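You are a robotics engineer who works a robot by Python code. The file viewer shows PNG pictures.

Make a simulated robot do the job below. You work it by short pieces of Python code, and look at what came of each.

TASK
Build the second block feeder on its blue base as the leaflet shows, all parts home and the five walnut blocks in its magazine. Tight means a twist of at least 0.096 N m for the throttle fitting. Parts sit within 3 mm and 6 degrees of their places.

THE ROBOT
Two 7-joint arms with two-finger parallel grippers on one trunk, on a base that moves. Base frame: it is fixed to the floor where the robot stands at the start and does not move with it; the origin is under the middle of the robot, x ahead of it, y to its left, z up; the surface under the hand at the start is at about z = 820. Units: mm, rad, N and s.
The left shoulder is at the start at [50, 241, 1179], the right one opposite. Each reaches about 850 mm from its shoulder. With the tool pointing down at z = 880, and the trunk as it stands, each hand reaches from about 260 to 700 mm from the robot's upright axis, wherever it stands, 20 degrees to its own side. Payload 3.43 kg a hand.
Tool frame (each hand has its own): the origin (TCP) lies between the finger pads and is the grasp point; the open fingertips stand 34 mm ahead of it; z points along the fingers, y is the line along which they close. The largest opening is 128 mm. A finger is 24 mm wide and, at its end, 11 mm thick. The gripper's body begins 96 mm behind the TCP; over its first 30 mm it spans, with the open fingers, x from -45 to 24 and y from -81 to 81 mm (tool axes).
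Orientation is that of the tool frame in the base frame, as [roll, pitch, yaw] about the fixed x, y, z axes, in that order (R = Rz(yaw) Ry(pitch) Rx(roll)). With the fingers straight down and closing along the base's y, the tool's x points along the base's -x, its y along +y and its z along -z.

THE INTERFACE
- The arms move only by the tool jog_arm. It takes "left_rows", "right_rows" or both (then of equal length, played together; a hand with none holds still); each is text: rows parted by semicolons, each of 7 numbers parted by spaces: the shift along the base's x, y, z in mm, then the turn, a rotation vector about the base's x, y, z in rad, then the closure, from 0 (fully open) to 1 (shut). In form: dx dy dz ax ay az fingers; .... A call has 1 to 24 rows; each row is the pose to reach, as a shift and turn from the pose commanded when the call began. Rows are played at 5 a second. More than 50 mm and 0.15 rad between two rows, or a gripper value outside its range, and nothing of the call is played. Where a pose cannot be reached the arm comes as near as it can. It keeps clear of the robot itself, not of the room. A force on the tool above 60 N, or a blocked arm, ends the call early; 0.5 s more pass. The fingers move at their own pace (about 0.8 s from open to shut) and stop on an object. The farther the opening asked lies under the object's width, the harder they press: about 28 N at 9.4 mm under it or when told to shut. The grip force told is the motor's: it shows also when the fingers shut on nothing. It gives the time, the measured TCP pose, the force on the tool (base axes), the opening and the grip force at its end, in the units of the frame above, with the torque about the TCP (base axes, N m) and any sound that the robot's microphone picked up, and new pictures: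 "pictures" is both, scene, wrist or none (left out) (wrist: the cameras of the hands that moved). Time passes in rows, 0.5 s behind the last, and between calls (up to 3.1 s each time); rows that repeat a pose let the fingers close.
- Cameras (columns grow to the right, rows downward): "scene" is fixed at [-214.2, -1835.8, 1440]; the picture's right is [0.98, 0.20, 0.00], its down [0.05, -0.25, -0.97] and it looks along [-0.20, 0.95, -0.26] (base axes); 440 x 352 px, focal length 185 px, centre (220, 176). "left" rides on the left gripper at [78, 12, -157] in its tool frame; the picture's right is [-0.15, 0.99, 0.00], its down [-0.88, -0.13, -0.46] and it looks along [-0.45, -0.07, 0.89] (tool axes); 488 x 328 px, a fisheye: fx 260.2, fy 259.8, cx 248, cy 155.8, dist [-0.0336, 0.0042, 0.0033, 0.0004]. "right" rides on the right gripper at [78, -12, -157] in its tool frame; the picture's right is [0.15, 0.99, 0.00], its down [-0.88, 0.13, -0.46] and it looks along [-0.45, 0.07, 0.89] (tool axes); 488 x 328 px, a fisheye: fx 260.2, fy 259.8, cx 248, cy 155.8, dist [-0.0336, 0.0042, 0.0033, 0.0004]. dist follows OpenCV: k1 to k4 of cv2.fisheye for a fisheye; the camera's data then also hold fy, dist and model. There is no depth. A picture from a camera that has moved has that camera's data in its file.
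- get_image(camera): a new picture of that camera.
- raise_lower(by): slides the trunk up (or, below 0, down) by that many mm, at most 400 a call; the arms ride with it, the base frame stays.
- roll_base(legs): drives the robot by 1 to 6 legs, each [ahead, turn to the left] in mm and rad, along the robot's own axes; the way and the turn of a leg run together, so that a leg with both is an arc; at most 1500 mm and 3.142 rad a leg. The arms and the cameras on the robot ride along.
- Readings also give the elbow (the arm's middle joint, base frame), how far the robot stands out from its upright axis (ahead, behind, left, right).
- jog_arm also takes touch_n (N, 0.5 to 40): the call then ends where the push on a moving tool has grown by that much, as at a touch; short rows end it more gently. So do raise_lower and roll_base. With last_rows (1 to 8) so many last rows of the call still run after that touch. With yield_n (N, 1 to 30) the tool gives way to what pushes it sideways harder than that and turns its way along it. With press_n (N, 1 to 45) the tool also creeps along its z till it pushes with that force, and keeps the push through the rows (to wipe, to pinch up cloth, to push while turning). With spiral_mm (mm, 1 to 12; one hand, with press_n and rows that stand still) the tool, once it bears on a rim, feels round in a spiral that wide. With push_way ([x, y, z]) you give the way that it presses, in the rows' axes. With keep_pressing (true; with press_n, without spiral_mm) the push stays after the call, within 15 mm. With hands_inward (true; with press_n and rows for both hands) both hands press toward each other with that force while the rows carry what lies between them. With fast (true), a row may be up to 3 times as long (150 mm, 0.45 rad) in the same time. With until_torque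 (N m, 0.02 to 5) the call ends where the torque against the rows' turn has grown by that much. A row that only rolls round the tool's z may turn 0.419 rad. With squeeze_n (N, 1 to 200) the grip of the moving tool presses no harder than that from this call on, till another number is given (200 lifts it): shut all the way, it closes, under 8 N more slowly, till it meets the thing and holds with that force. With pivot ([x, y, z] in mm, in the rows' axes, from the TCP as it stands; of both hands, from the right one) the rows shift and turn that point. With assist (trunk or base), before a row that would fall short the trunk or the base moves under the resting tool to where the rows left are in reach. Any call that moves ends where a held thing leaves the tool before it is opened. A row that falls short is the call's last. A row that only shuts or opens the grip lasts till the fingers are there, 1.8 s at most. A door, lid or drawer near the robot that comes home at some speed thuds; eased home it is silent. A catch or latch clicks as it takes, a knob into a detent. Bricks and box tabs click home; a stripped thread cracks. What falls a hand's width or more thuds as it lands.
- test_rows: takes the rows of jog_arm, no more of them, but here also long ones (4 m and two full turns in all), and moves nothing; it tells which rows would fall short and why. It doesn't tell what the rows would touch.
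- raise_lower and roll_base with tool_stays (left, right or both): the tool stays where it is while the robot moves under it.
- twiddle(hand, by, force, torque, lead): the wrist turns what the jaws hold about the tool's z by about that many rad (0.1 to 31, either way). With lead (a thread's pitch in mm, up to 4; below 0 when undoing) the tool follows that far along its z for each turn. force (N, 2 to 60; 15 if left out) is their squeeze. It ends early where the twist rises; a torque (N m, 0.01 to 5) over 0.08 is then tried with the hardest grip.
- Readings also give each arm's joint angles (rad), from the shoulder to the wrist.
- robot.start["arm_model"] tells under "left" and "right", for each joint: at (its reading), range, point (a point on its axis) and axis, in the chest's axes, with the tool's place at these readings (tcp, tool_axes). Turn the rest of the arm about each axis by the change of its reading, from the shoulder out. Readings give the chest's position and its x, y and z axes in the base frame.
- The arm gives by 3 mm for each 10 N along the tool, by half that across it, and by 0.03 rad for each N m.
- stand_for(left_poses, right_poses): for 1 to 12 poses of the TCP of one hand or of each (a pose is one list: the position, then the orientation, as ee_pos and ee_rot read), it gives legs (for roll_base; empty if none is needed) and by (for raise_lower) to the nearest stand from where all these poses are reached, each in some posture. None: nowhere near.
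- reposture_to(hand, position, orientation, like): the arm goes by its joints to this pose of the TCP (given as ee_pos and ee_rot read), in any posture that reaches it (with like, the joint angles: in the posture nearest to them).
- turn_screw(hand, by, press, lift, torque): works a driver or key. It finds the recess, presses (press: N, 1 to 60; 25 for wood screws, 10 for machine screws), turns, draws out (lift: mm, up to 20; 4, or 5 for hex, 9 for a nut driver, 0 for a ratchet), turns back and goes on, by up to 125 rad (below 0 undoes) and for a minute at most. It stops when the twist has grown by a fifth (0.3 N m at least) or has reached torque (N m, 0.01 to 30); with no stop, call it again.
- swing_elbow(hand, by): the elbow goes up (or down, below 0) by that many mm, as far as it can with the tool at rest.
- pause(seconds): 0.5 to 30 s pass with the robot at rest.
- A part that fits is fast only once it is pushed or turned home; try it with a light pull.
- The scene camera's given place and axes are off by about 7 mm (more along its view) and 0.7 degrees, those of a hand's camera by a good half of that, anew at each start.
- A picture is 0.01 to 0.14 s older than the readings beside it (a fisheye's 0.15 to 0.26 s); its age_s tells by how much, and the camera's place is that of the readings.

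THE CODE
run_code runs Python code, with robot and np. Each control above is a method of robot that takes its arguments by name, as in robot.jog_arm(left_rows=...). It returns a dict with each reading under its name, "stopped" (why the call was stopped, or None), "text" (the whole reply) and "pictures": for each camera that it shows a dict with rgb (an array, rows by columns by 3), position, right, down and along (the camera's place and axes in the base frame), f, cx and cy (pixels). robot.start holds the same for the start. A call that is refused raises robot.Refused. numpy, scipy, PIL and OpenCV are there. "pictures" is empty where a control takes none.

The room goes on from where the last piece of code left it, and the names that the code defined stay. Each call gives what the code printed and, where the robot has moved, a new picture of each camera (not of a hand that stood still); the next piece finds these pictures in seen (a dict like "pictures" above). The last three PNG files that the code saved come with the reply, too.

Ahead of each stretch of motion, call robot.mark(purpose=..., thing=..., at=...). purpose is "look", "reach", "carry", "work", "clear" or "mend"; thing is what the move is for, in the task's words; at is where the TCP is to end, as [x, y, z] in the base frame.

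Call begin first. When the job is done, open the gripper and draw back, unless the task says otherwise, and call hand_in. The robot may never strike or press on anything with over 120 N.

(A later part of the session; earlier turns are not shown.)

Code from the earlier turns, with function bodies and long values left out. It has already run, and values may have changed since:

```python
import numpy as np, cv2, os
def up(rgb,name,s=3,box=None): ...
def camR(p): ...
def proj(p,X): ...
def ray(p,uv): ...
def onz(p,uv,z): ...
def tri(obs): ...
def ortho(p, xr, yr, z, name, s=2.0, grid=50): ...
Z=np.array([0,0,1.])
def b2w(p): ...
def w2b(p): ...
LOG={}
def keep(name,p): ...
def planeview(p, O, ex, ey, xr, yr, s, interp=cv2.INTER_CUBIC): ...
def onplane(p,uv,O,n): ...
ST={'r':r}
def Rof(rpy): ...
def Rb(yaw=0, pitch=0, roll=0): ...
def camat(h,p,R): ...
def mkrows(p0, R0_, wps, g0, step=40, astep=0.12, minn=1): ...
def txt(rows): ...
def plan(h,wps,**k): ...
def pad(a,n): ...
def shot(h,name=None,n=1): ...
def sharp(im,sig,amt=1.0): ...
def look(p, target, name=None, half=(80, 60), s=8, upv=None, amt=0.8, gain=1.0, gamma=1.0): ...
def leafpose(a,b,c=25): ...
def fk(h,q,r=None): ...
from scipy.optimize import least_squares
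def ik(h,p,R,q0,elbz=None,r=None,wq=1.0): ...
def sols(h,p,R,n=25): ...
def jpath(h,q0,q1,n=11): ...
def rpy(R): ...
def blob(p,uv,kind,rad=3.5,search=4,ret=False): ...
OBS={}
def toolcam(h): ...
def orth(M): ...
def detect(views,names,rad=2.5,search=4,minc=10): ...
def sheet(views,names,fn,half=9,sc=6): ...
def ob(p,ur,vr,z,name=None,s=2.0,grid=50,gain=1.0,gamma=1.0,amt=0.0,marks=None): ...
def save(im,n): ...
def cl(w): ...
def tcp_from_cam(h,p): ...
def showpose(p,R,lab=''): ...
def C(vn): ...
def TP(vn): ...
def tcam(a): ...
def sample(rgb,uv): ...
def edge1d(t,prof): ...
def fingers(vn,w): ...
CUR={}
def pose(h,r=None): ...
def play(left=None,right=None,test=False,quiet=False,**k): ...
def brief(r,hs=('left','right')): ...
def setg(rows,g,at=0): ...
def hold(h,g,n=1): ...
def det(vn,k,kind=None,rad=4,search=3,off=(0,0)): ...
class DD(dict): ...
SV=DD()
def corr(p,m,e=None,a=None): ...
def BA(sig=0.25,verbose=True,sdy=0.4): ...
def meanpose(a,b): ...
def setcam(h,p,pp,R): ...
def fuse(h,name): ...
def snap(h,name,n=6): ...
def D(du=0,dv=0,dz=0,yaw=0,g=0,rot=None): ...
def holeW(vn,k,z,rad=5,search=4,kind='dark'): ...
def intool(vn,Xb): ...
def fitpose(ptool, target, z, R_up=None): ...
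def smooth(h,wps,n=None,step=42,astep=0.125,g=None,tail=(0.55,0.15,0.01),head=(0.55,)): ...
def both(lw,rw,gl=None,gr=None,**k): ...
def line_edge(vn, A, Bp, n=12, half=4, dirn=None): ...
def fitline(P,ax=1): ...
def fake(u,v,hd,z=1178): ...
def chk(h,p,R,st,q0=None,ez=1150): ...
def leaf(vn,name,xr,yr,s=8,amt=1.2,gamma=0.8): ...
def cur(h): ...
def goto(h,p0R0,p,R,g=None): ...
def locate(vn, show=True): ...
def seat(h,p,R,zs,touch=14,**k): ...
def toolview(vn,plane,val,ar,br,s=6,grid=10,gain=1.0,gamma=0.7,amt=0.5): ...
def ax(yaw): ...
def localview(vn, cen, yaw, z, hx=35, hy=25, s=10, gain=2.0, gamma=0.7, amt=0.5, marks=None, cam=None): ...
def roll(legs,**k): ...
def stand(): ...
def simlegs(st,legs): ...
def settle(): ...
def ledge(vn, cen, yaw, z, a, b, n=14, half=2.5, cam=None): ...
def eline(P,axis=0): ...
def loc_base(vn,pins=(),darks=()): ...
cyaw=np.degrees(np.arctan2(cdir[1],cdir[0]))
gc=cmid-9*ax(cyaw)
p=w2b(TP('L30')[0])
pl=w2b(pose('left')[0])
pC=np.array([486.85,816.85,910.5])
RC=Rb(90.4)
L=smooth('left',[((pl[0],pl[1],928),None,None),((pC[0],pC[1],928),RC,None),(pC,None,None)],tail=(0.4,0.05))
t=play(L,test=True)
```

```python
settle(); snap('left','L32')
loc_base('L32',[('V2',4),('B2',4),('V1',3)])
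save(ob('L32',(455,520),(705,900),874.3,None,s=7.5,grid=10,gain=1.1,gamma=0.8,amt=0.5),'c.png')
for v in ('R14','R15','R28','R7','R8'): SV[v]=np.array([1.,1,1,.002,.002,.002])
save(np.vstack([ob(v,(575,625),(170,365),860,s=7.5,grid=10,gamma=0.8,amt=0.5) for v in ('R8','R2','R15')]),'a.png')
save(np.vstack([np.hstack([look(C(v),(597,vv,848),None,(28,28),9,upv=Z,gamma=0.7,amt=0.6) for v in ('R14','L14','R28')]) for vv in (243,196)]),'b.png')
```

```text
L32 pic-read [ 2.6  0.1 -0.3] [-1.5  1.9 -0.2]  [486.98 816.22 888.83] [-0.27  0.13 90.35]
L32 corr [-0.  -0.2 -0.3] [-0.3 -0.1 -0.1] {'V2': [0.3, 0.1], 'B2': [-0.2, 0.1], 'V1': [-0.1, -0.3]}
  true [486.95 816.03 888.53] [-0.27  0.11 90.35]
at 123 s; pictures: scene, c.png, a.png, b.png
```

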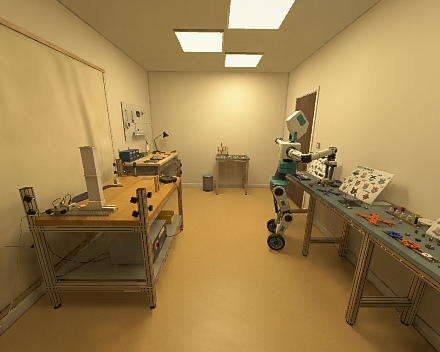

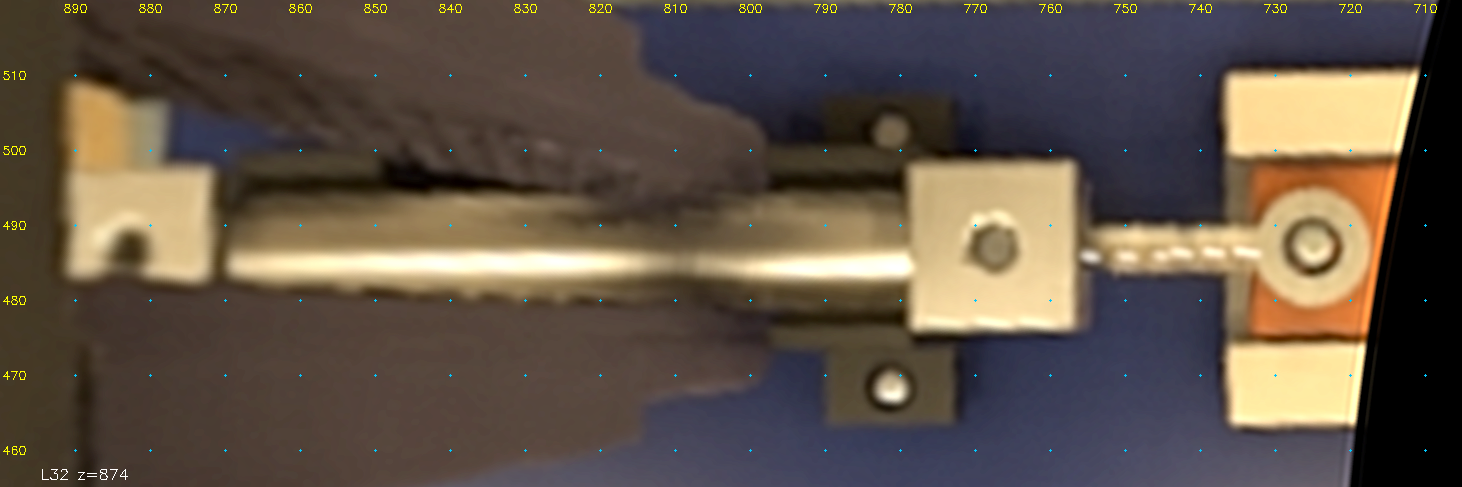

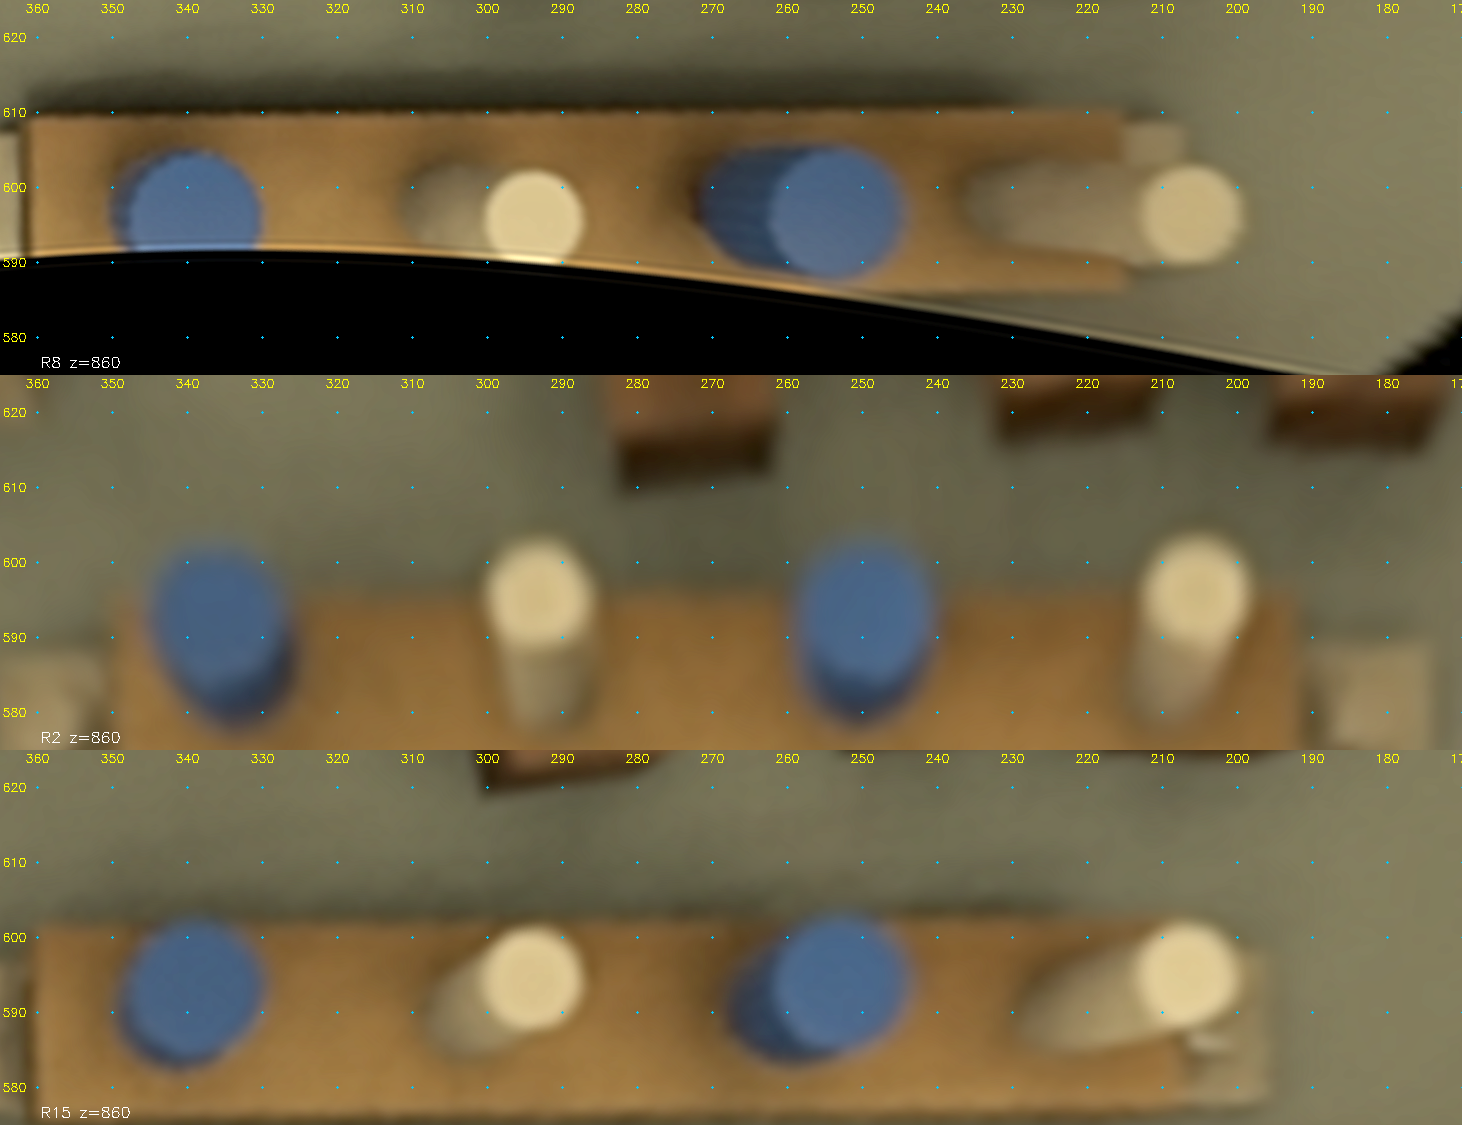

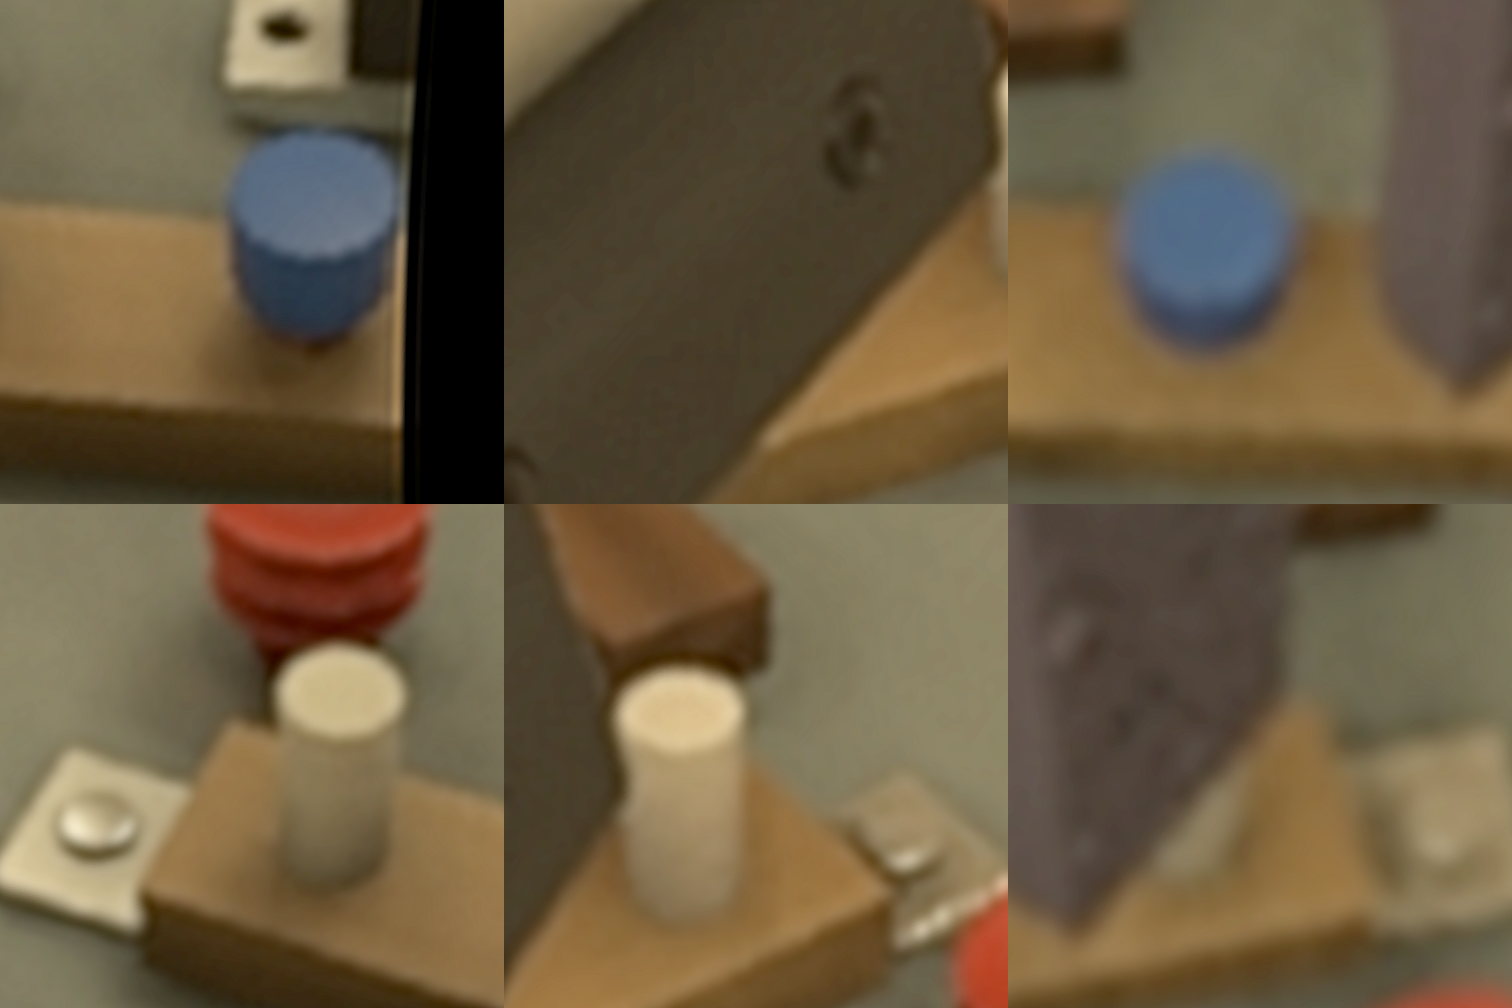

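```python
PORT={1:np.array([486.5,883.0,874.3]),2:np.array([487.3,767.6,874.3])}
robot.mark(purpose='clear',thing='cylinder',at=b2w((487,816,935)).round().tolist())
r=play(hold('left',cl(34),1))
pl=w2b(pose('left')[0])
L=smooth('left',[((pl[0],pl[1],940),None,None),((596,338,935),Rb(180),None),((596,338,912),None,None)],step=46,astep=0.14,tail=(0.4,0.05),head=(0.4,))
t=play(L,test=True)
if 'every row' in t['text']:
    robot.mark(purpose='reach',thing='first throttle fitting',at=b2w((596,338,876)).round().tolist())
    r=play(L); settle(); snap('left','L33')
    save(ob('L33',(570,625),(190,365),855,None,s=8.5,grid=10,gamma=0.8,amt=0.5),'a.png')
```

```text
t=123.3 stopped=None
 left b=[484.8 817.7 888.6] rpy=[-0.1 -0.3 90.3] F=[-0.3 -0.4 -0.3] T=[0.014 0.018 0.   ] w=33.7 g=0.2 q=[ 0.97  2.03 -1.43  2.25 -1.62  1.09 -1.09]
15 rows: every row is in reach
t=126.8 stopped=None
 left b=[595.3 336.7 911.7] rpy=[  0.1  -0.  179.9] F=[ 0.3 -0.2 -0.1] T=[-0.006  0.022 -0.02 ] w=33.7 g=0.0 q=[ 1.27  0.32 -1.34  1.69 -1.84  1.73  1.54]
L33 pic-read [ 2.7  0.1 -0.8] [ 1.5 -2.2 -0.8]  [596.97 336.19 911.22] [  0.05  -0.06 179.89]
at 127 s; pictures: scene, left, a.png
```

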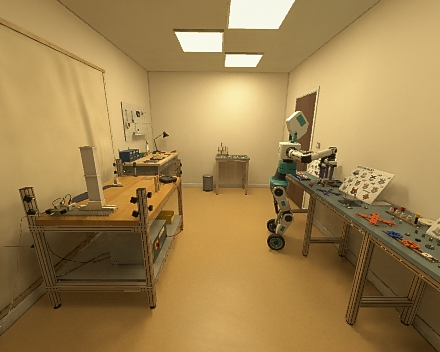

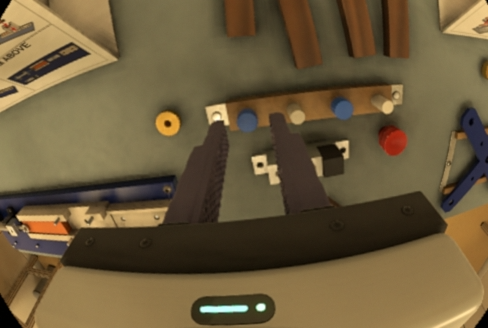

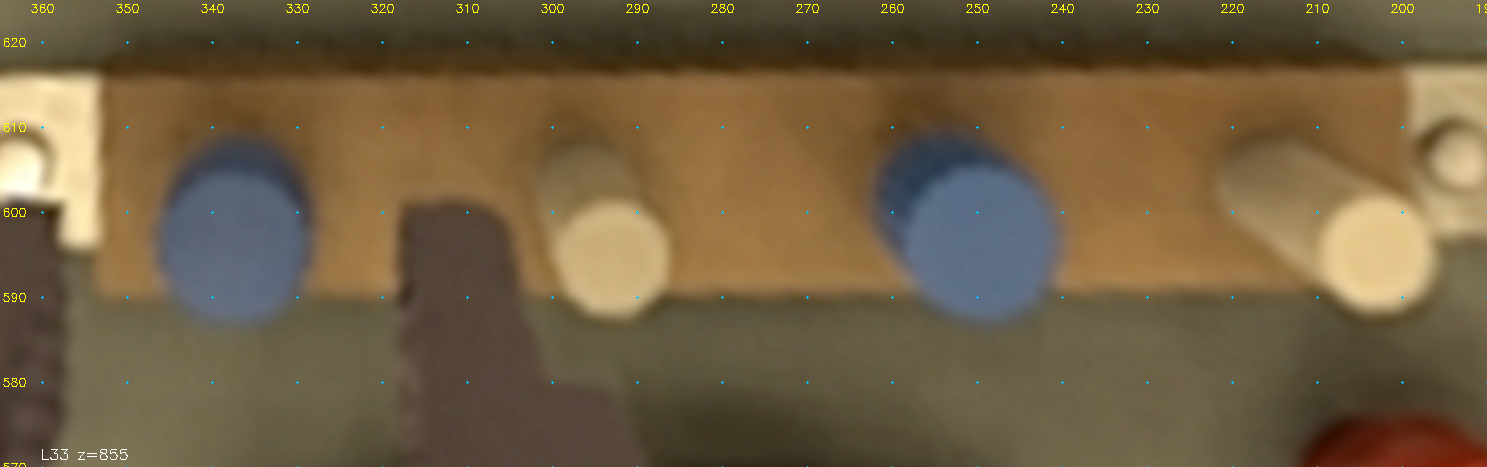

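```python
def circ_fit(vn,cen,z,rad,angs=None,half=3,cam=None):
    c=C(vn) if cam is None else cam; cen=np.array(cen[:2],float); angs=np.arange(0,360,12) if angs is None else angs
    for it in range(2):
        t=np.arange(-half,half+.01,0.1); P=[]
        for a in angs:
            d=ax(a); X=np.r_[cen,z]+(rad+t)[:,None]*d; e,cn=edge1d(t,sample(LOG[vn]['rgb'],proj(c,b2w(X))))
            if np.isfinite(e) and cn>8: P.append(cen+(rad+e)*d[:2])
        P=np.array(P); s=least_squares(lambda x:np.r_[np.linalg.norm(P-x[:2],axis=1)-x[2],(x[2]-rad)*0.7],np.r_[cen,rad],loss='cauchy',f_scale=0.2); cen=s.x[:2]
    return s.x.round(2),np.median(abs(s.fun)).round(2),len(P)
r=play(smooth('left',[((595.8,337.4,877.5),Rb(180),None)],step=22,tail=(0.4,0.05)))
settle(); snap('left','L34')
p=w2b(TP('L34')[0]); print(circ_fit('L34',(595.7,337.4),855,9,np.arange(90,271,10)),p.round(2))
save(np.hstack([localview('L34',p,180,855,22,25,16,gain=1.2,gamma=0.7),toolview('L34','z',22.5,(-25,25),(-22,22),16)]),'a.png')
```

```text
t=128.2 stopped=None
 left b=[595.2 337.4 879.3] rpy=[  0.1  -0.  179.9] F=[0.1 0.2 0. ] T=[0.006 0.029 0.03 ] w=33.7 g=0.1 q=[ 1.22  0.33 -1.38  1.67 -1.89  1.67  1.52]
L34 pic-read [ 2.3  1.9 -2.9] [-1.5 -1.7 -0.4]  [596.17 338.15 877.87] [  0.13  -0.05 179.9 ]
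(array([595.83, 337.65,   9.13]), np.float64(0.09), 19) [596.17 338.15 877.87]
at 129 s; pictures: scene, left, a.png
```

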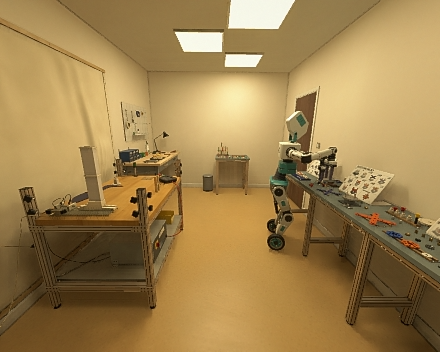

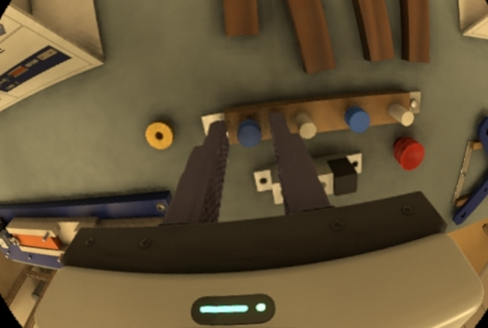

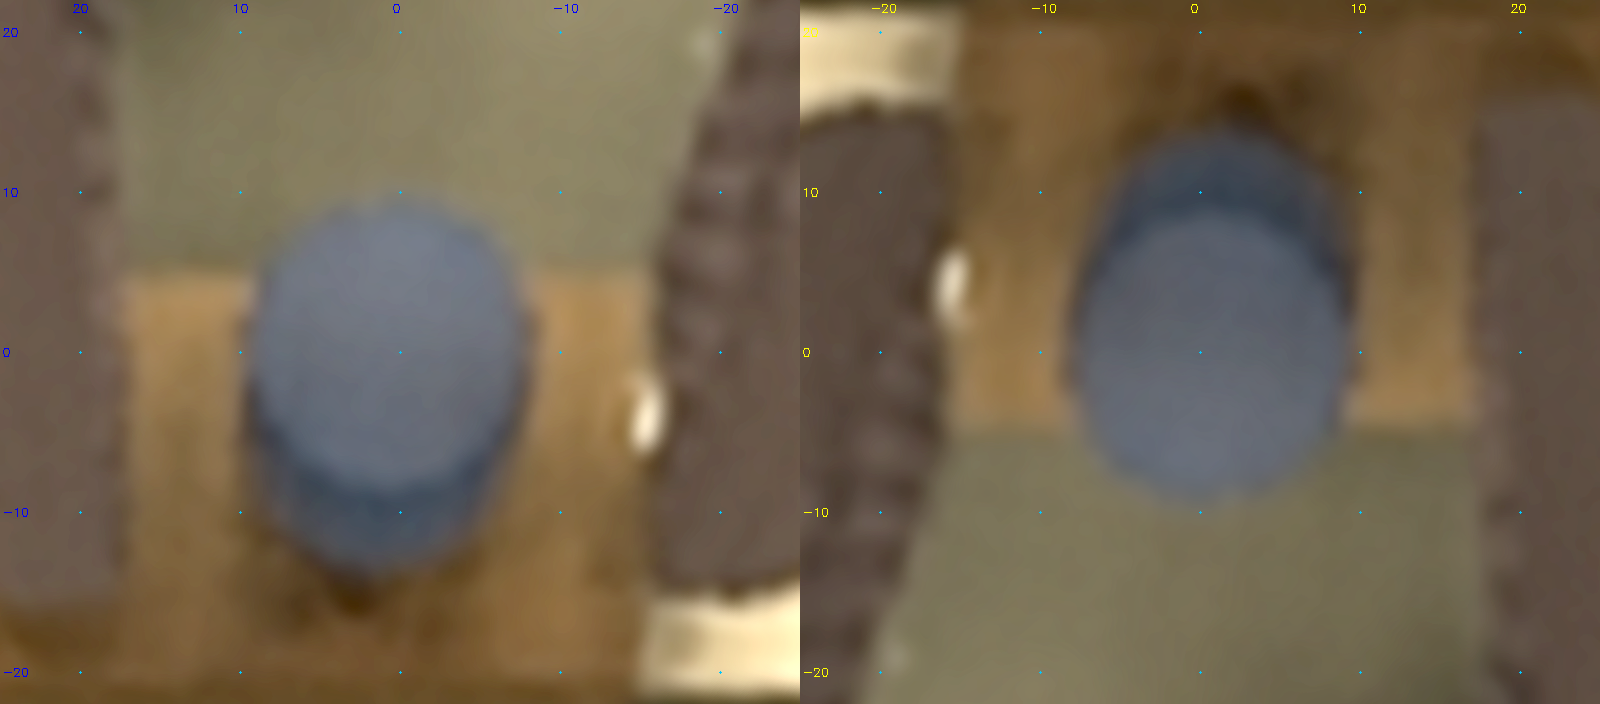

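```python
r=play(hold('left',1,2))
snap('left','L35',3); pl=w2b(pose('left')[0]); HT={}; HT['f1']=pl[2]-855
robot.mark(purpose='carry',thing='first throttle fitting',at=b2w((PORT[1][0],PORT[1][1],920)).round().tolist())
L=smooth('left',[((pl[0],pl[1],915),None,None),((pl[0]-15,pl[1]+50,955),Rb(188),None),((PORT[1][0],PORT[1][1],955),Rb(270),None),((PORT[1][0],PORT[1][1],936),None,None)],step=46,astep=0.14,tail=(0.4,0.05),head=(0.3,))
t=play(L,test=True)
if 'every row' in t['text']:
    r=play(L); settle(); snap('left','L36')
    loc_base('L36',[('V2',3.5),('V1',4),('A2',3.5),('B2',3)],[('S2',2.5)])
    save(np.hstack([ob('L36',(455,520),(850,920),874.3,None,s=11,grid=10,gain=1.1,gamma=0.8,amt=0.5),toolview('L36','z',22.5,(-32.5,32.5),(-35,30),11)]),'a.png')
```

```text
t=129.7 stopped=None
 left b=[595.  337.2 879.2] rpy=[   0.1   -0.  -179.6] F=[ 0.4  0.1 -0.5] T=[ 0.002 -0.041  0.   ] w=17.6 g=28.3 q=[ 1.22  0.33 -1.38  1.67 -1.89  1.67  1.53]
L35 pic-read [ 1.8  0.6 -1.9] [-0.8 -2.  -0.5]  [595.91 337.48 878.26] [   0.11   -0.06 -179.64]
16 rows: every row is in reach
t=133.2 stopped=None
 left b=[486.8 884.2 936.4] rpy=[  0.    0.2 -90.2] F=[-0.6 -0.3  0.2] T=[ 0.01  -0.002 -0.02 ] w=17.6 g=28.3 q=[ 1.13  2.13 -1.42  2.09 -1.48  1.27  1.75]
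L36 pic-read [ 0.2 -0.2 -0.7] [ 3.4 -1.   0.4]  [486.97 883.67 936.17] [  0.06   0.07 -90.29]
L36 corr [ 0.3 -0.1  1.3] [-0.3  0.  -0.2] {'V2': [0.4, 4.6], 'V1': [-0.4, 0.0], 'A2': [2.1, 0.1], 'B2': [-0.5, -0.1], 'S2': [-0.0, -1.8]}
  true [487.3 883.6 937.5] [  0.06   0.09 -90.3 ]
at 134 s; pictures: scene, left, a.png
```

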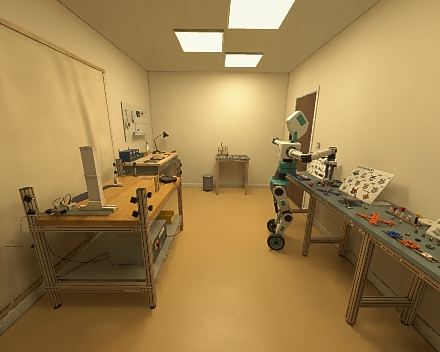

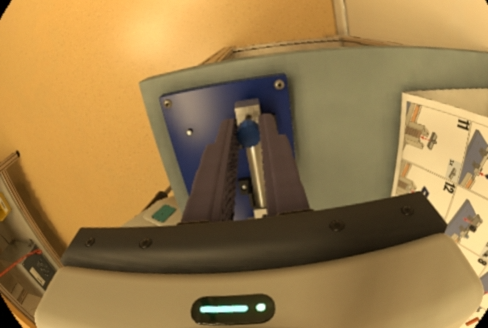

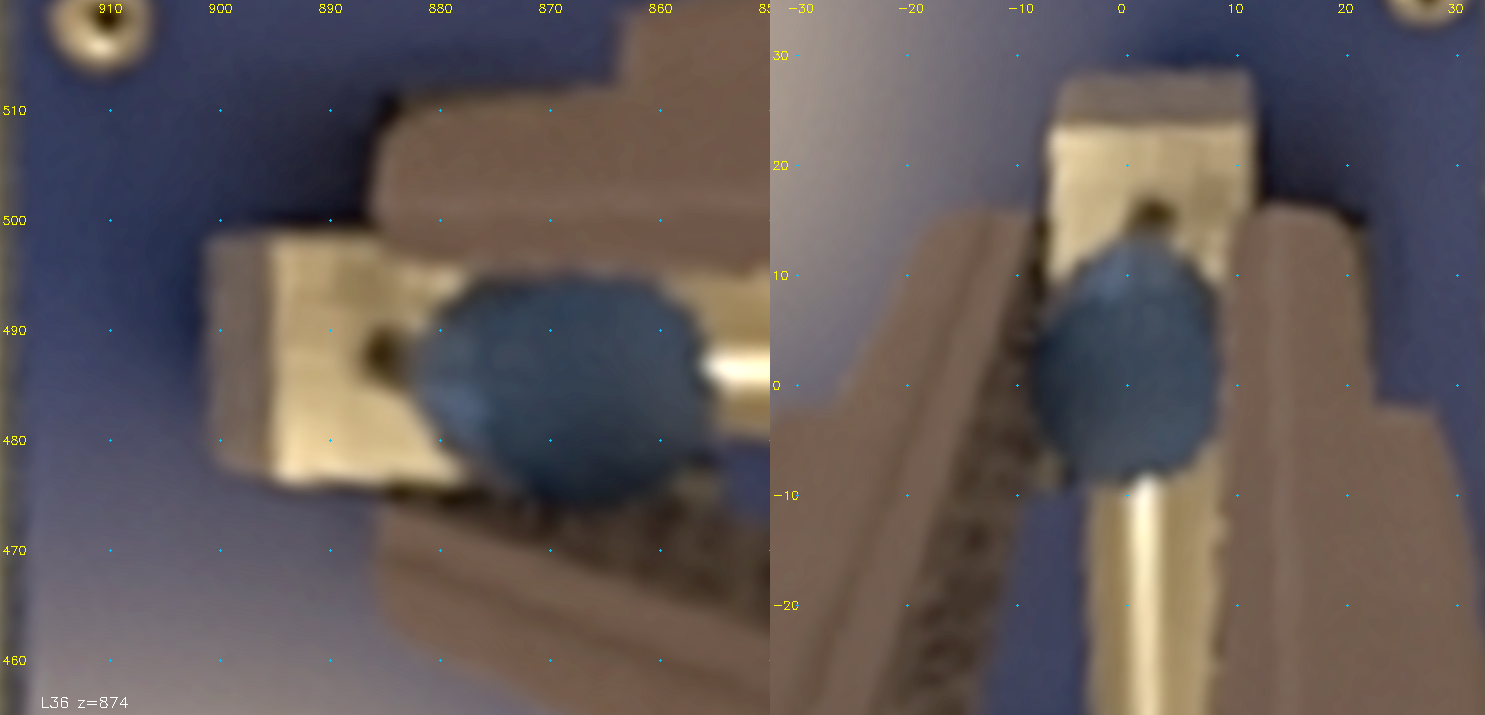

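```python
for k in ('V2','A2','S2','B2'): OBS.pop(('L36',k),None)
locate('L36')
cen=(487,884)
e=[np.median(ledge('L36',cen,0,874.3,(x,4),(x,9),4,2.5)[:,0]) for x in (-11,11.5)]; o=np.median(ledge('L36',cen,0,874.3,(-8,11),(8,11),6,2.5)[:,1]); print(e,o)
p=w2b(TP('L36')[0]); du=487+np.mean(e)-p[0]; dv=884+o-11.15-p[1]+0.3; print(du,dv)
rows=np.array([D(du,dv,-z,0,1) for z in (3,7,11,15,19,23,27)])
r=play(rows,touch_n=4)
```

```text
L36 corr [-0.4 -0.4  0.2] [-0.1  0.2  0.1] {'V1': [-0.0, 0.1]}
  true [486.58 883.3  936.42] [  0.05   0.08 -90.29]
[np.float64(-11.243216690421093), np.float64(10.836817877739662)] 11.010373662412178
0.22175082855949313 0.8650522149686595
t=135.4 stopped=stopped in row 6 (left hand): the force on the tool changed by as much as was asked; the commanded pose now lies on the row's line, as far along as the tool got
 left b=[485.6 883.8 921.9] rpy=[  0.    0.2 -90.3] F=[-1.   1.1  0.4] T=[0.031 0.004 0.   ] w=17.6 g=28.1 q=[ 1.12  2.12 -1.46  2.08 -1.5   1.22  1.75]
  > stopped in row 6 (left hand): the force on the tool changed by as much as was asked; the commanded pose now lies on the row's line, as far along as the tool got
at 135 s; pictures: scene, left
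```

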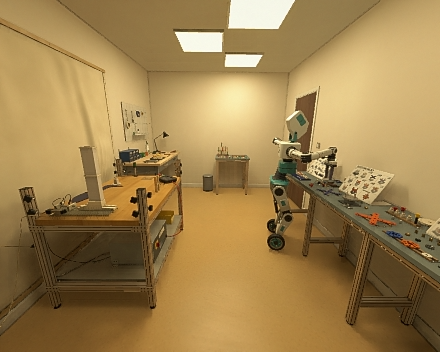

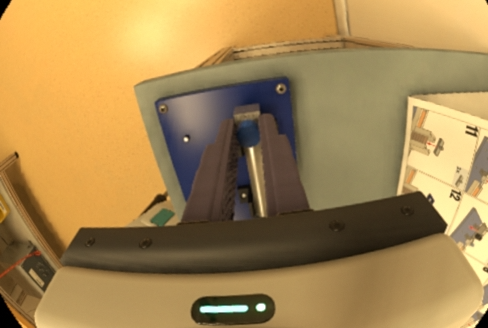

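```python
settle(); snap('left','L37'); loc_base('L37',[('V1',4.5)])
cen=(487,884)
e=[np.median(ledge('L37',cen,0,874.3,(x,6),(x,9),4,2.)[:,0]) for x in (-11,11)]; o=np.median(ledge('L37',cen,0,874.3,(-8,11),(8,11),6,2.)[:,1]); print(e,o)
p=w2b(TP('L37')[0]); print(487+np.mean(e)-p[0],884+o-11.15-p[1]+0.3)
save(np.hstack([ob('L37',(455,520),(850,920),874.3,None,s=11,grid=10,gain=1.1,gamma=0.8,amt=0.5),toolview('L37','z',23.2,(-32.5,32.5),(-35,30),11)]),'a.png')
shot('right','R37',12); look(C('R37'),(487,884,890),'b.png',(60,60),8,upv=Z,gamma=0.7)
```

```text
L37 pic-read [ 1.3  0.3 -1.2] [ 3.1 -1.3  0.3]  [486.24 883.95 921.29] [  0.07   0.08 -90.29]
L37 corr [ 0.4  0.2 -0.2] [ 0.1 -0.1 -0. ] {'V1': [0.0, -0.0]}
  true [486.63 884.13 921.09] [  0.08   0.08 -90.3 ]
[np.float64(-11.047719003260141), np.float64(10.232771404087543)] 11.10207969248296
-0.034644717313767615 0.11899105109960145
at 136 s; pictures: scene, a.png, b.png
```

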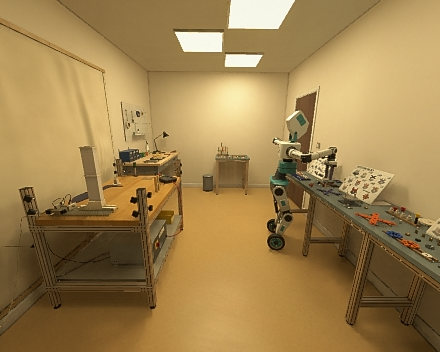

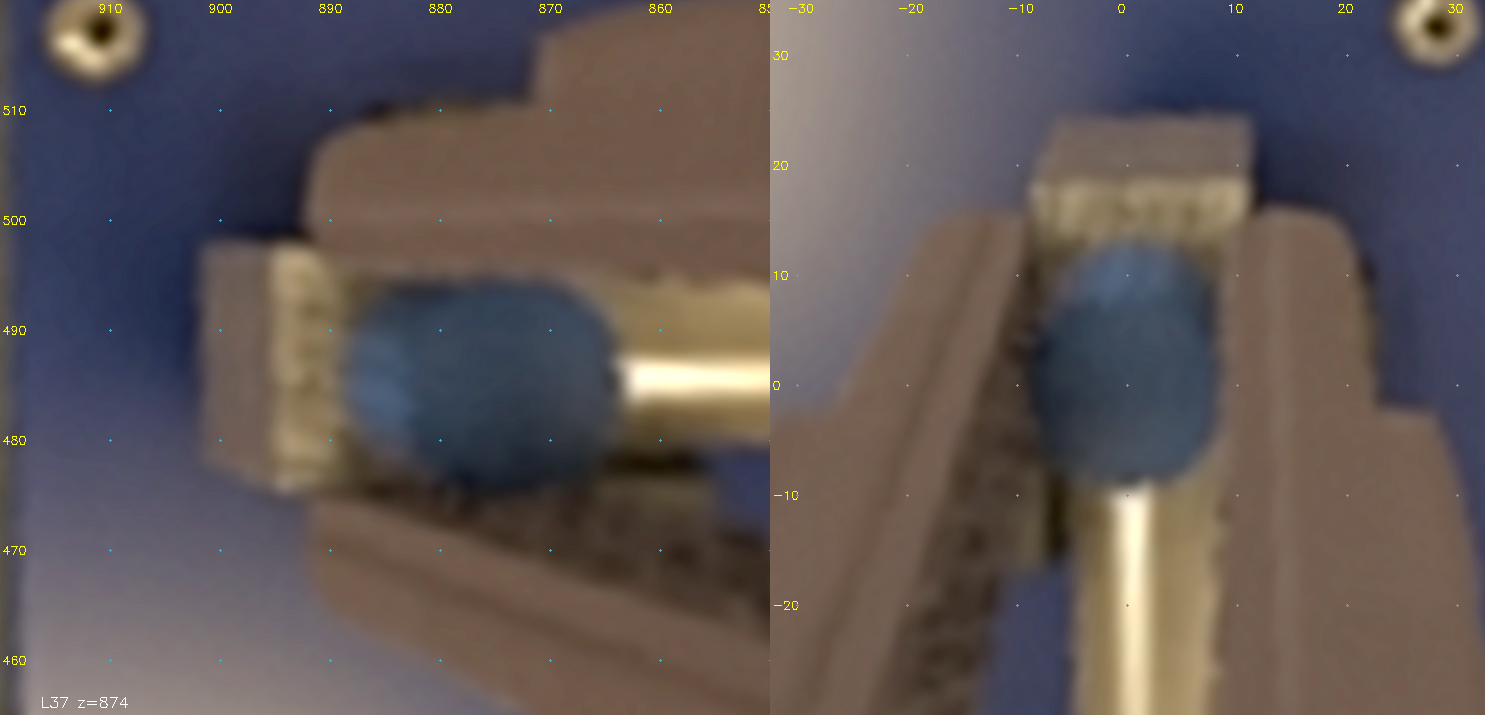

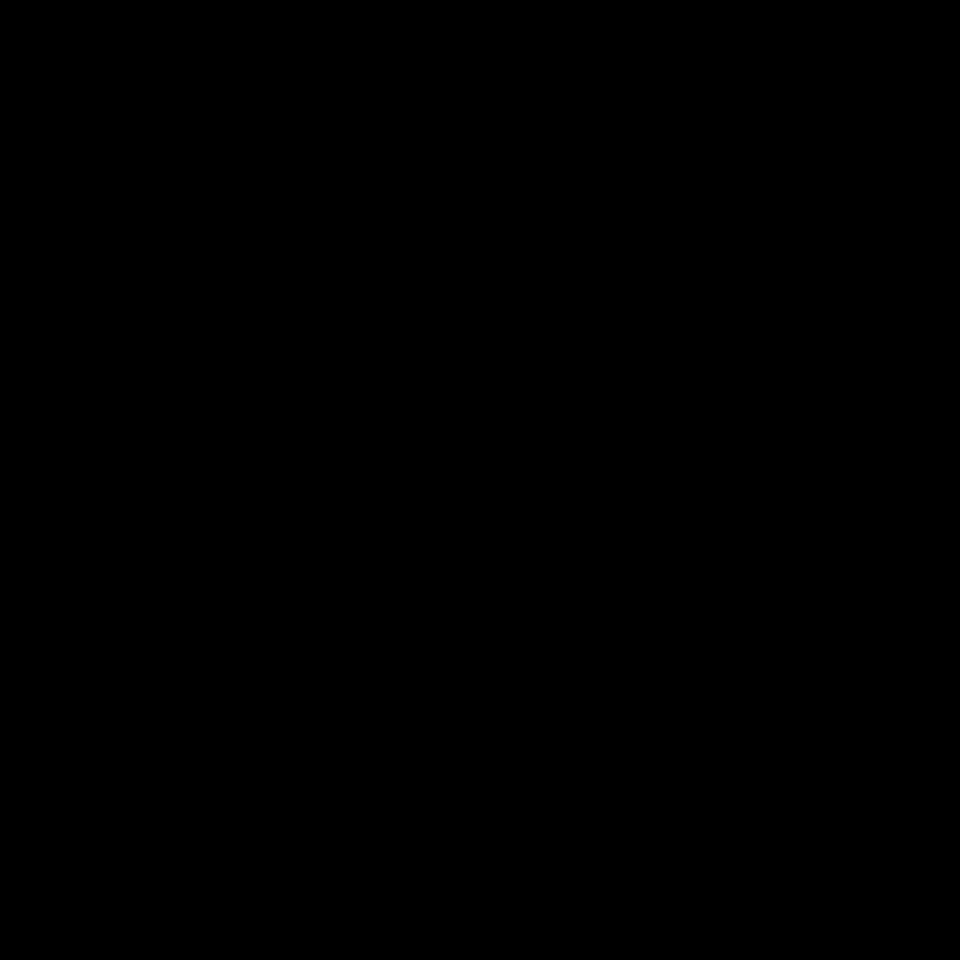

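```python
def turnrows(tot,step=0.35,g=1,lead=0.0,first=0.15):
    a=[min(first,abs(tot))]
    while a[-1]<abs(tot)-1e-6: a.append(min(abs(tot),a[-1]+step))
    return np.array([[0,0,-lead*x*np.sign(tot)/(2*np.pi),0,0,-x*np.sign(tot),g] for x in a])
robot.mark(purpose='work',thing='first throttle fitting',at=b2w((486.6,884,915)).round().tolist())
r=play(turnrows(4.4),press_n=6,until_torque=0.1)
```

```text
t=139.1 stopped=None
 left b=[484.2 884.9 921.8] rpy=[-0.1  0.1 17.7] F=[-0.3 -0.   4.8] T=[-0.011  0.043  0.03 ] w=17.6 g=27.8 q=[ 1.03  2.12 -1.42  2.08 -1.47  1.17 -2.65]
at 139 s; pictures: scene, left
```

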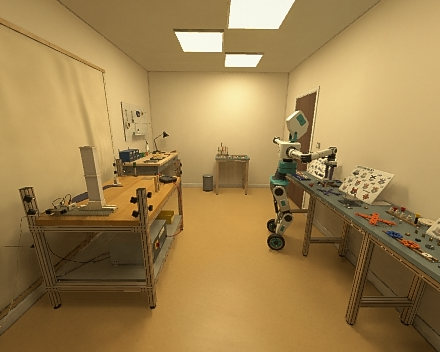

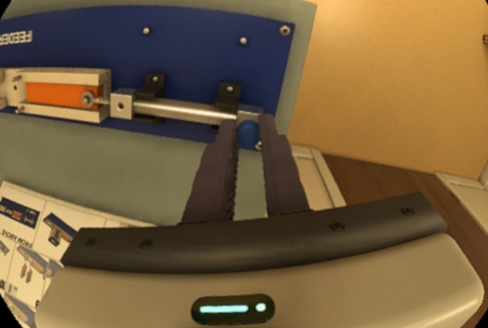

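```python
settle(); brief(ST['r'],['left']); snap('left','L38'); loc_base('L38',[('V1',4.5),('V2',4),('A2',3.5),('B2',3.5)])
save(np.hstack([ob('L38',(455,520),(850,920),874.3,None,s=11,grid=10,gain=1.1,gamma=0.8,amt=0.5),toolview('L38','z',23.2,(-32.5,32.5),(-35,30),11)]),'a.png')
```

```text
t=139.6 stopped=None
 left b=[484.2 884.9 921.8] rpy=[-0.   0.1 17.7] F=[-0.8  0.2  4.2] T=[-0.011  0.043  0.   ] w=17.6 g=28.1 q=[ 1.03  2.12 -1.42  2.08 -1.47  1.17 -2.65]
L38 pic-read [ 2.5 -2.3 -1.9] [-1.1 -0.4  0.1]  [485.4  883.75 920.85] [-0.07  0.06 17.65]
L38 corr [ 1.2 -0.1  0.5] [-0.  -0.2 -0.7] {'V1': [-0.0, 0.1], 'V2': [0.2, -0.5], 'A2': [0.0, 0.2], 'B2': [-0.3, 0.0]}
  true [486.63 883.69 921.37] [-0.07  0.07 17.62]
at 140 s; pictures: scene, a.png
```

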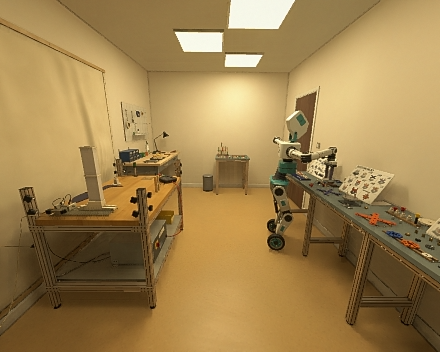

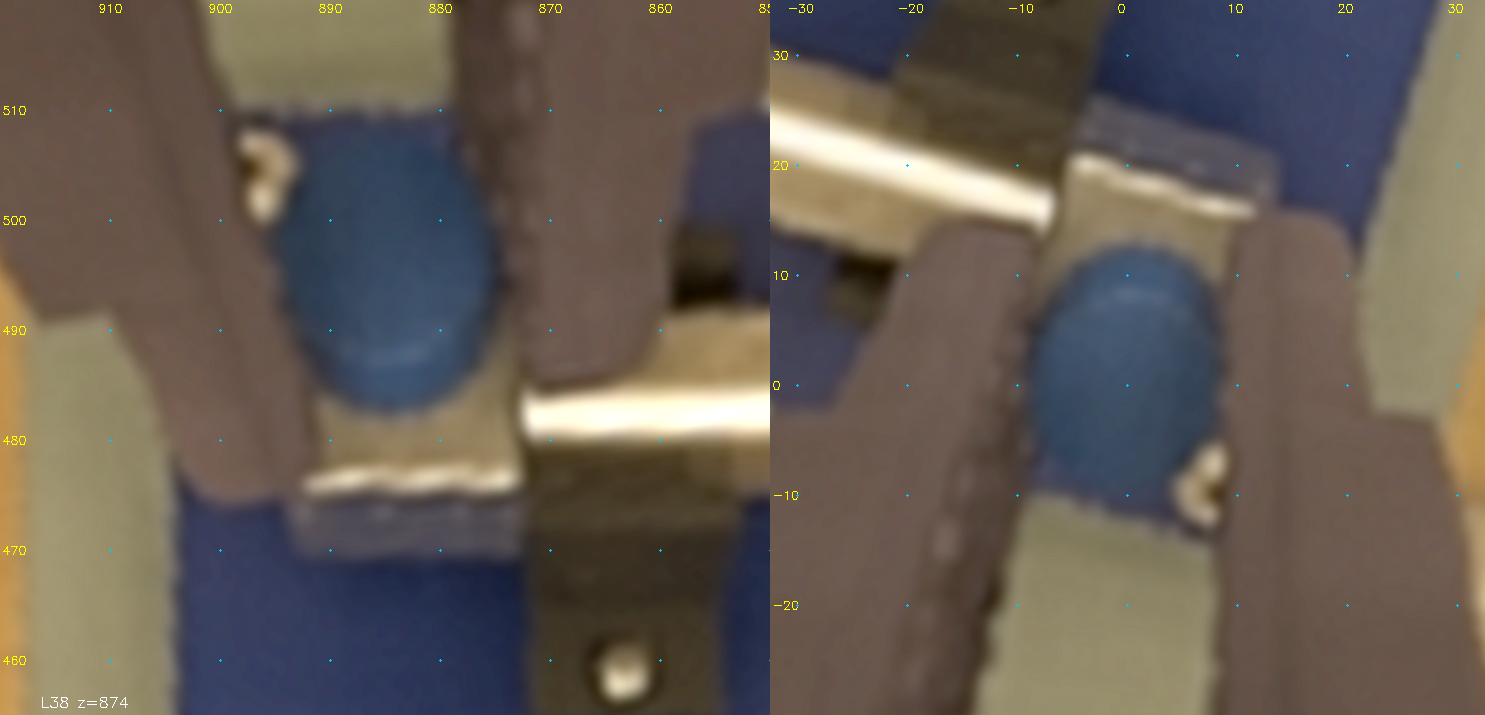

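```python
r=play(np.array([D(0,0,3.0,0,1),D(0,0,3.0,0,1),D(0,0,3.0,0,1)]))
```

```text
t=140.3 stopped=None
 left b=[484.2 884.9 921.8] rpy=[-0.   0.1 17.7] F=[-0.1 -0.5  0.2] T=[0.045 0.021 0.01 ] w=17.6 g=28.3 q=[ 1.03  2.12 -1.41  2.08 -1.47  1.17 -2.65]
at 140 s; pictures: scene
```

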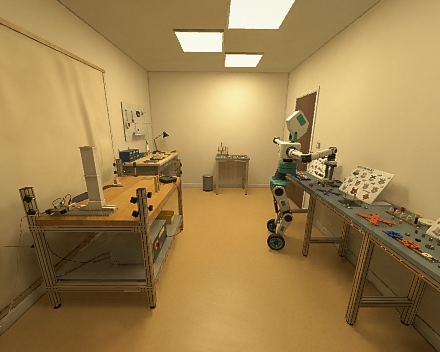

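```python
r=play(np.array([D(0,0,2.0,0,1),D(0,0,2.0,0,1),D(0,0,2.0,0,1)]))
```

```text
t=141.0 stopped=None
 left b=[484.2 884.9 921.9] rpy=[-0.  -0.1 17.7] F=[ 1.  -1.9 -5.5] T=[ 0.057 -0.022  0.02 ] w=17.6 g=27.4 q=[ 1.03  2.13 -1.41  2.09 -1.47  1.17 -2.65]
at 141 s; pictures: scene
```

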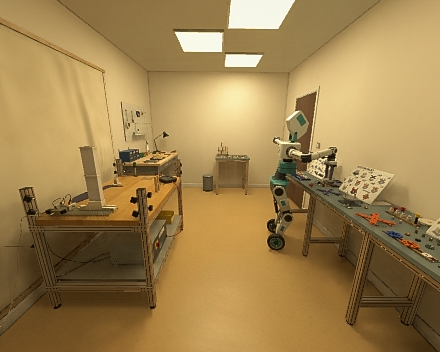

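```python
r=play(np.array([D(0,0,-2.2,0,1)]),quiet=True)
r=robot.twiddle(hand='left',by=25,force=15,torque=0.14,lead=1.0); ST['r']=r; CUR.clear(); brief(r,['left']); print(r['text'][-700:])
```

```text
t=206.3 stopped=None
 left b=[485.6 884.  918. ] rpy=[-0.4 -0.4 17.7] F=[-0.  -0.1 -0.3] T=[ 0.018 -0.014  0.   ] w=29.0 g=0.0 q=[ 0.62  2.17 -1.22  2.07 -1.31  0.93 -2.7 ]
  > fingers rolled: 18.85
  > strokes: 7
ngles: [0.618, 2.175, -1.215, 2.072, -1.307, 0.932, -2.705]
left_elbow: [51.0, 928.4, 1329.3]
right_ee_pos: [442.2, 32.4, 1009.1]
right_ee_rot: [3.141, -0.002, -2.931]
right_contact_force: [0.1, -0.2, 0.2]
right_mean force: [0.09, 0.19, -0.01]
right_torque: [-0.03, 0.01, 0.01]
right_width: 60.1
right_grip_force: 0.2
right_joint angles: [1.401, 1.4, -1.206, 2.04, -1.506, 1.761, -2.73]
right_elbow: [191.6, -122.8, 1185.6]
trunk travel left (down, up): [-366.0, 35.0]
robot x, y, heading: [82.9, 428.7, -0.018]
stands out: [417.0, 280.0, 615.0, 608.0]
chest position: [81.7, 422.1, 1193.7]
chest axes: [[0.9998, -0.0193, 0.0], [0.0193, 0.9998, 0.0], [0.0, 0.0, 1.0]]
fingers rolled: 18.85
strokes: 7
at 206 s; pictures: scene, left
```

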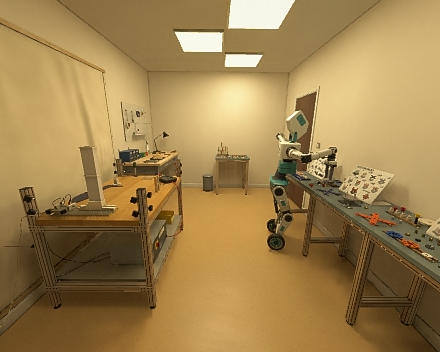

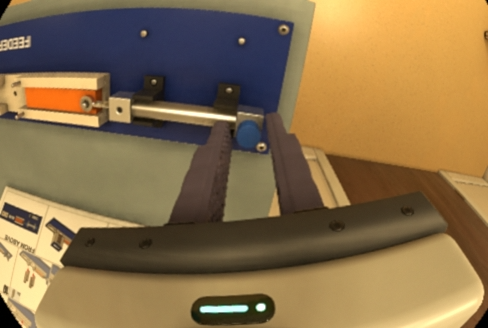

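```python
settle(); snap('left','L39'); loc_base('L39',[('V1',4.5),('V2',4),('A2',3.5),('B2',3.5)])
def head_z(vn,axis,rad=9.0,zs=np.arange(884,902,1.0)):
    c=C(vn); o=w2b(c['position']); a0=np.degrees(np.arctan2(axis[1]-o[1],axis[0]-o[0])); z=893
    for it in range(3):
        x,res,n=circ_fit(vn,axis,z,rad,a0+np.arange(-80,81,10))
        d=ax(a0)[:2]; k=((x[:2]-o[:2])@d)/((np.array(axis[:2])-o[:2])@d); z=o[2]-(o[2]-z)/k
    print(vn,'head top z %.2f'%z,x,res,n); return z
AX1=(486.5,883.85)
head_z('L38',AX1); head_z('L39',AX1)
save(np.hstack([toolview('L38','z',23.2,(-25,25),(-30,20),15),toolview('L39','z',23.2,(-25,25),(-30,20),15)]),'a.png')
```

```text
L39 pic-read [ 3.3 -1.  -1.9] [ 0.9  1.4 -2.2]  [487.28 883.52 917.07] [-0.34 -0.43 17.65]
L39 corr [-0.1  0.5  0.3] [ 0.1  0.  -0.6] {'V1': [0.1, 0.1], 'V2': [0.1, -0.7], 'A2': [-0.0, 0.1], 'B2': [-0.1, 0.2]}
  true [487.14 884.01 917.38] [-0.34 -0.43 17.61]
L38 head top z 906.84 [487.41 882.69   7.79] 0.25 17
L39 head top z 898.11 [486.61 883.75   8.99] 0.05 17
at 207 s; pictures: scene, a.png
```

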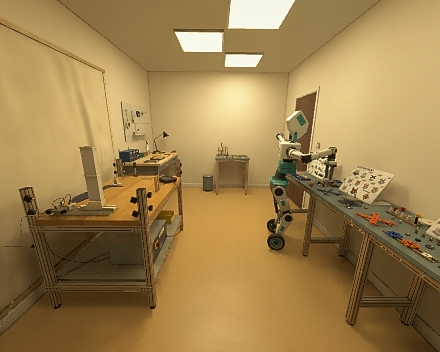

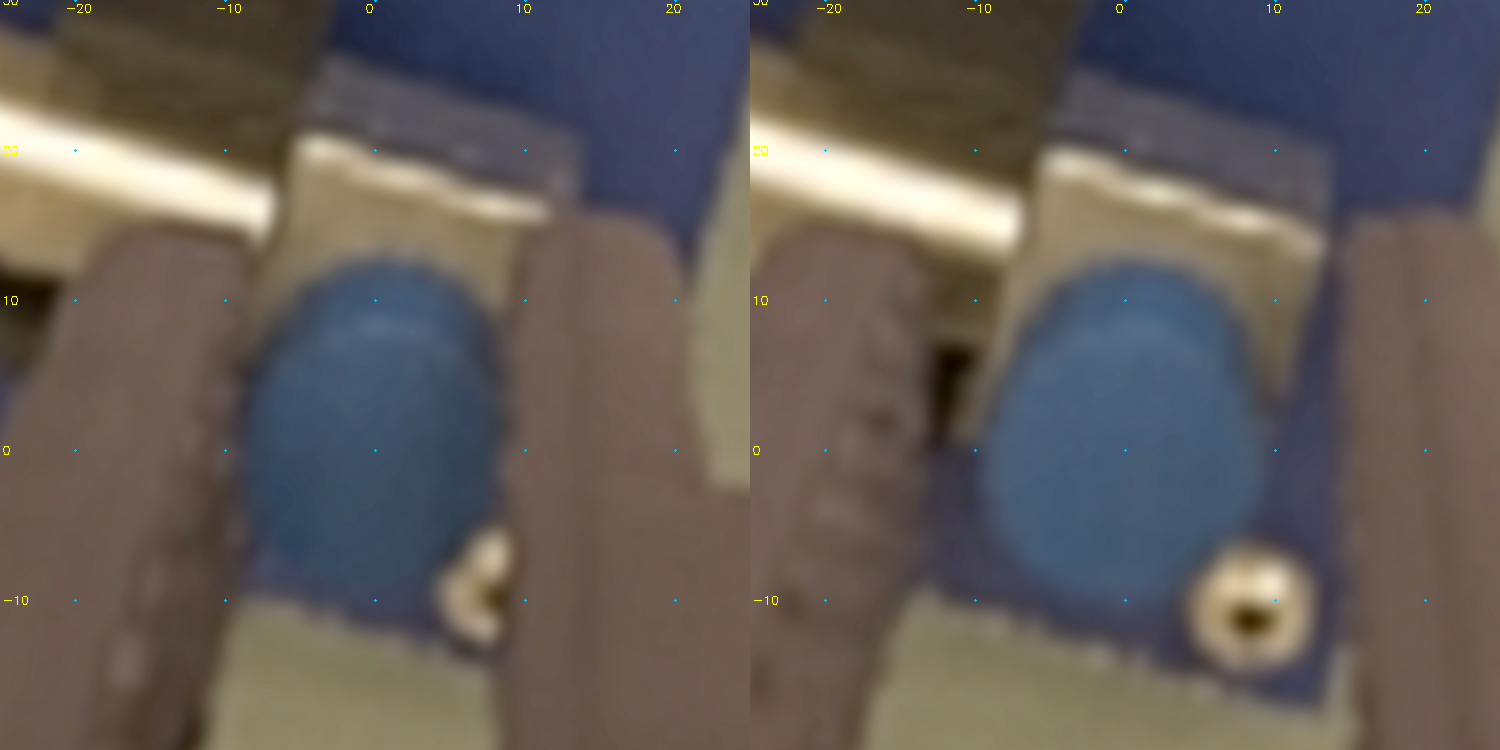

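```python
import datetime; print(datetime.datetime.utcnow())
def tw(h,by=31,force=15,torque=0.14,lead=0.9):
    r=robot.twiddle(hand=h,by=by,force=force,torque=torque,lead=lead); ST['r']=r; CUR.clear(); brief(r,[h]); print('elbow',w2b(r[h+'_elbow']).round(),'chest z',r['chest position'][2]); return r
r=tw('left')
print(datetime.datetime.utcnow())
```

```text
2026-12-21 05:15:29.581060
t=227.3 stopped=the twist at the wrist rose to the torque asked for
 left b=[485.7 883.9 917.9] rpy=[  0.4  -0.6 140. ] F=[-0.9  0.4  0. ] T=[ 0.008 -0.012 -0.03 ] w=29.0 g=0.0 q=[ 0.32  2.26 -1.1   2.08 -1.13  0.73 -0.67]
  > fingers rolled: 1.937
  > strokes: 3
  > stopped: the twist at the wrist rose to the torque asked for
elbow [ 276.  878. 1370.] chest z 1193.7
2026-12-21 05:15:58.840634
at 227 s; pictures: scene, left
```

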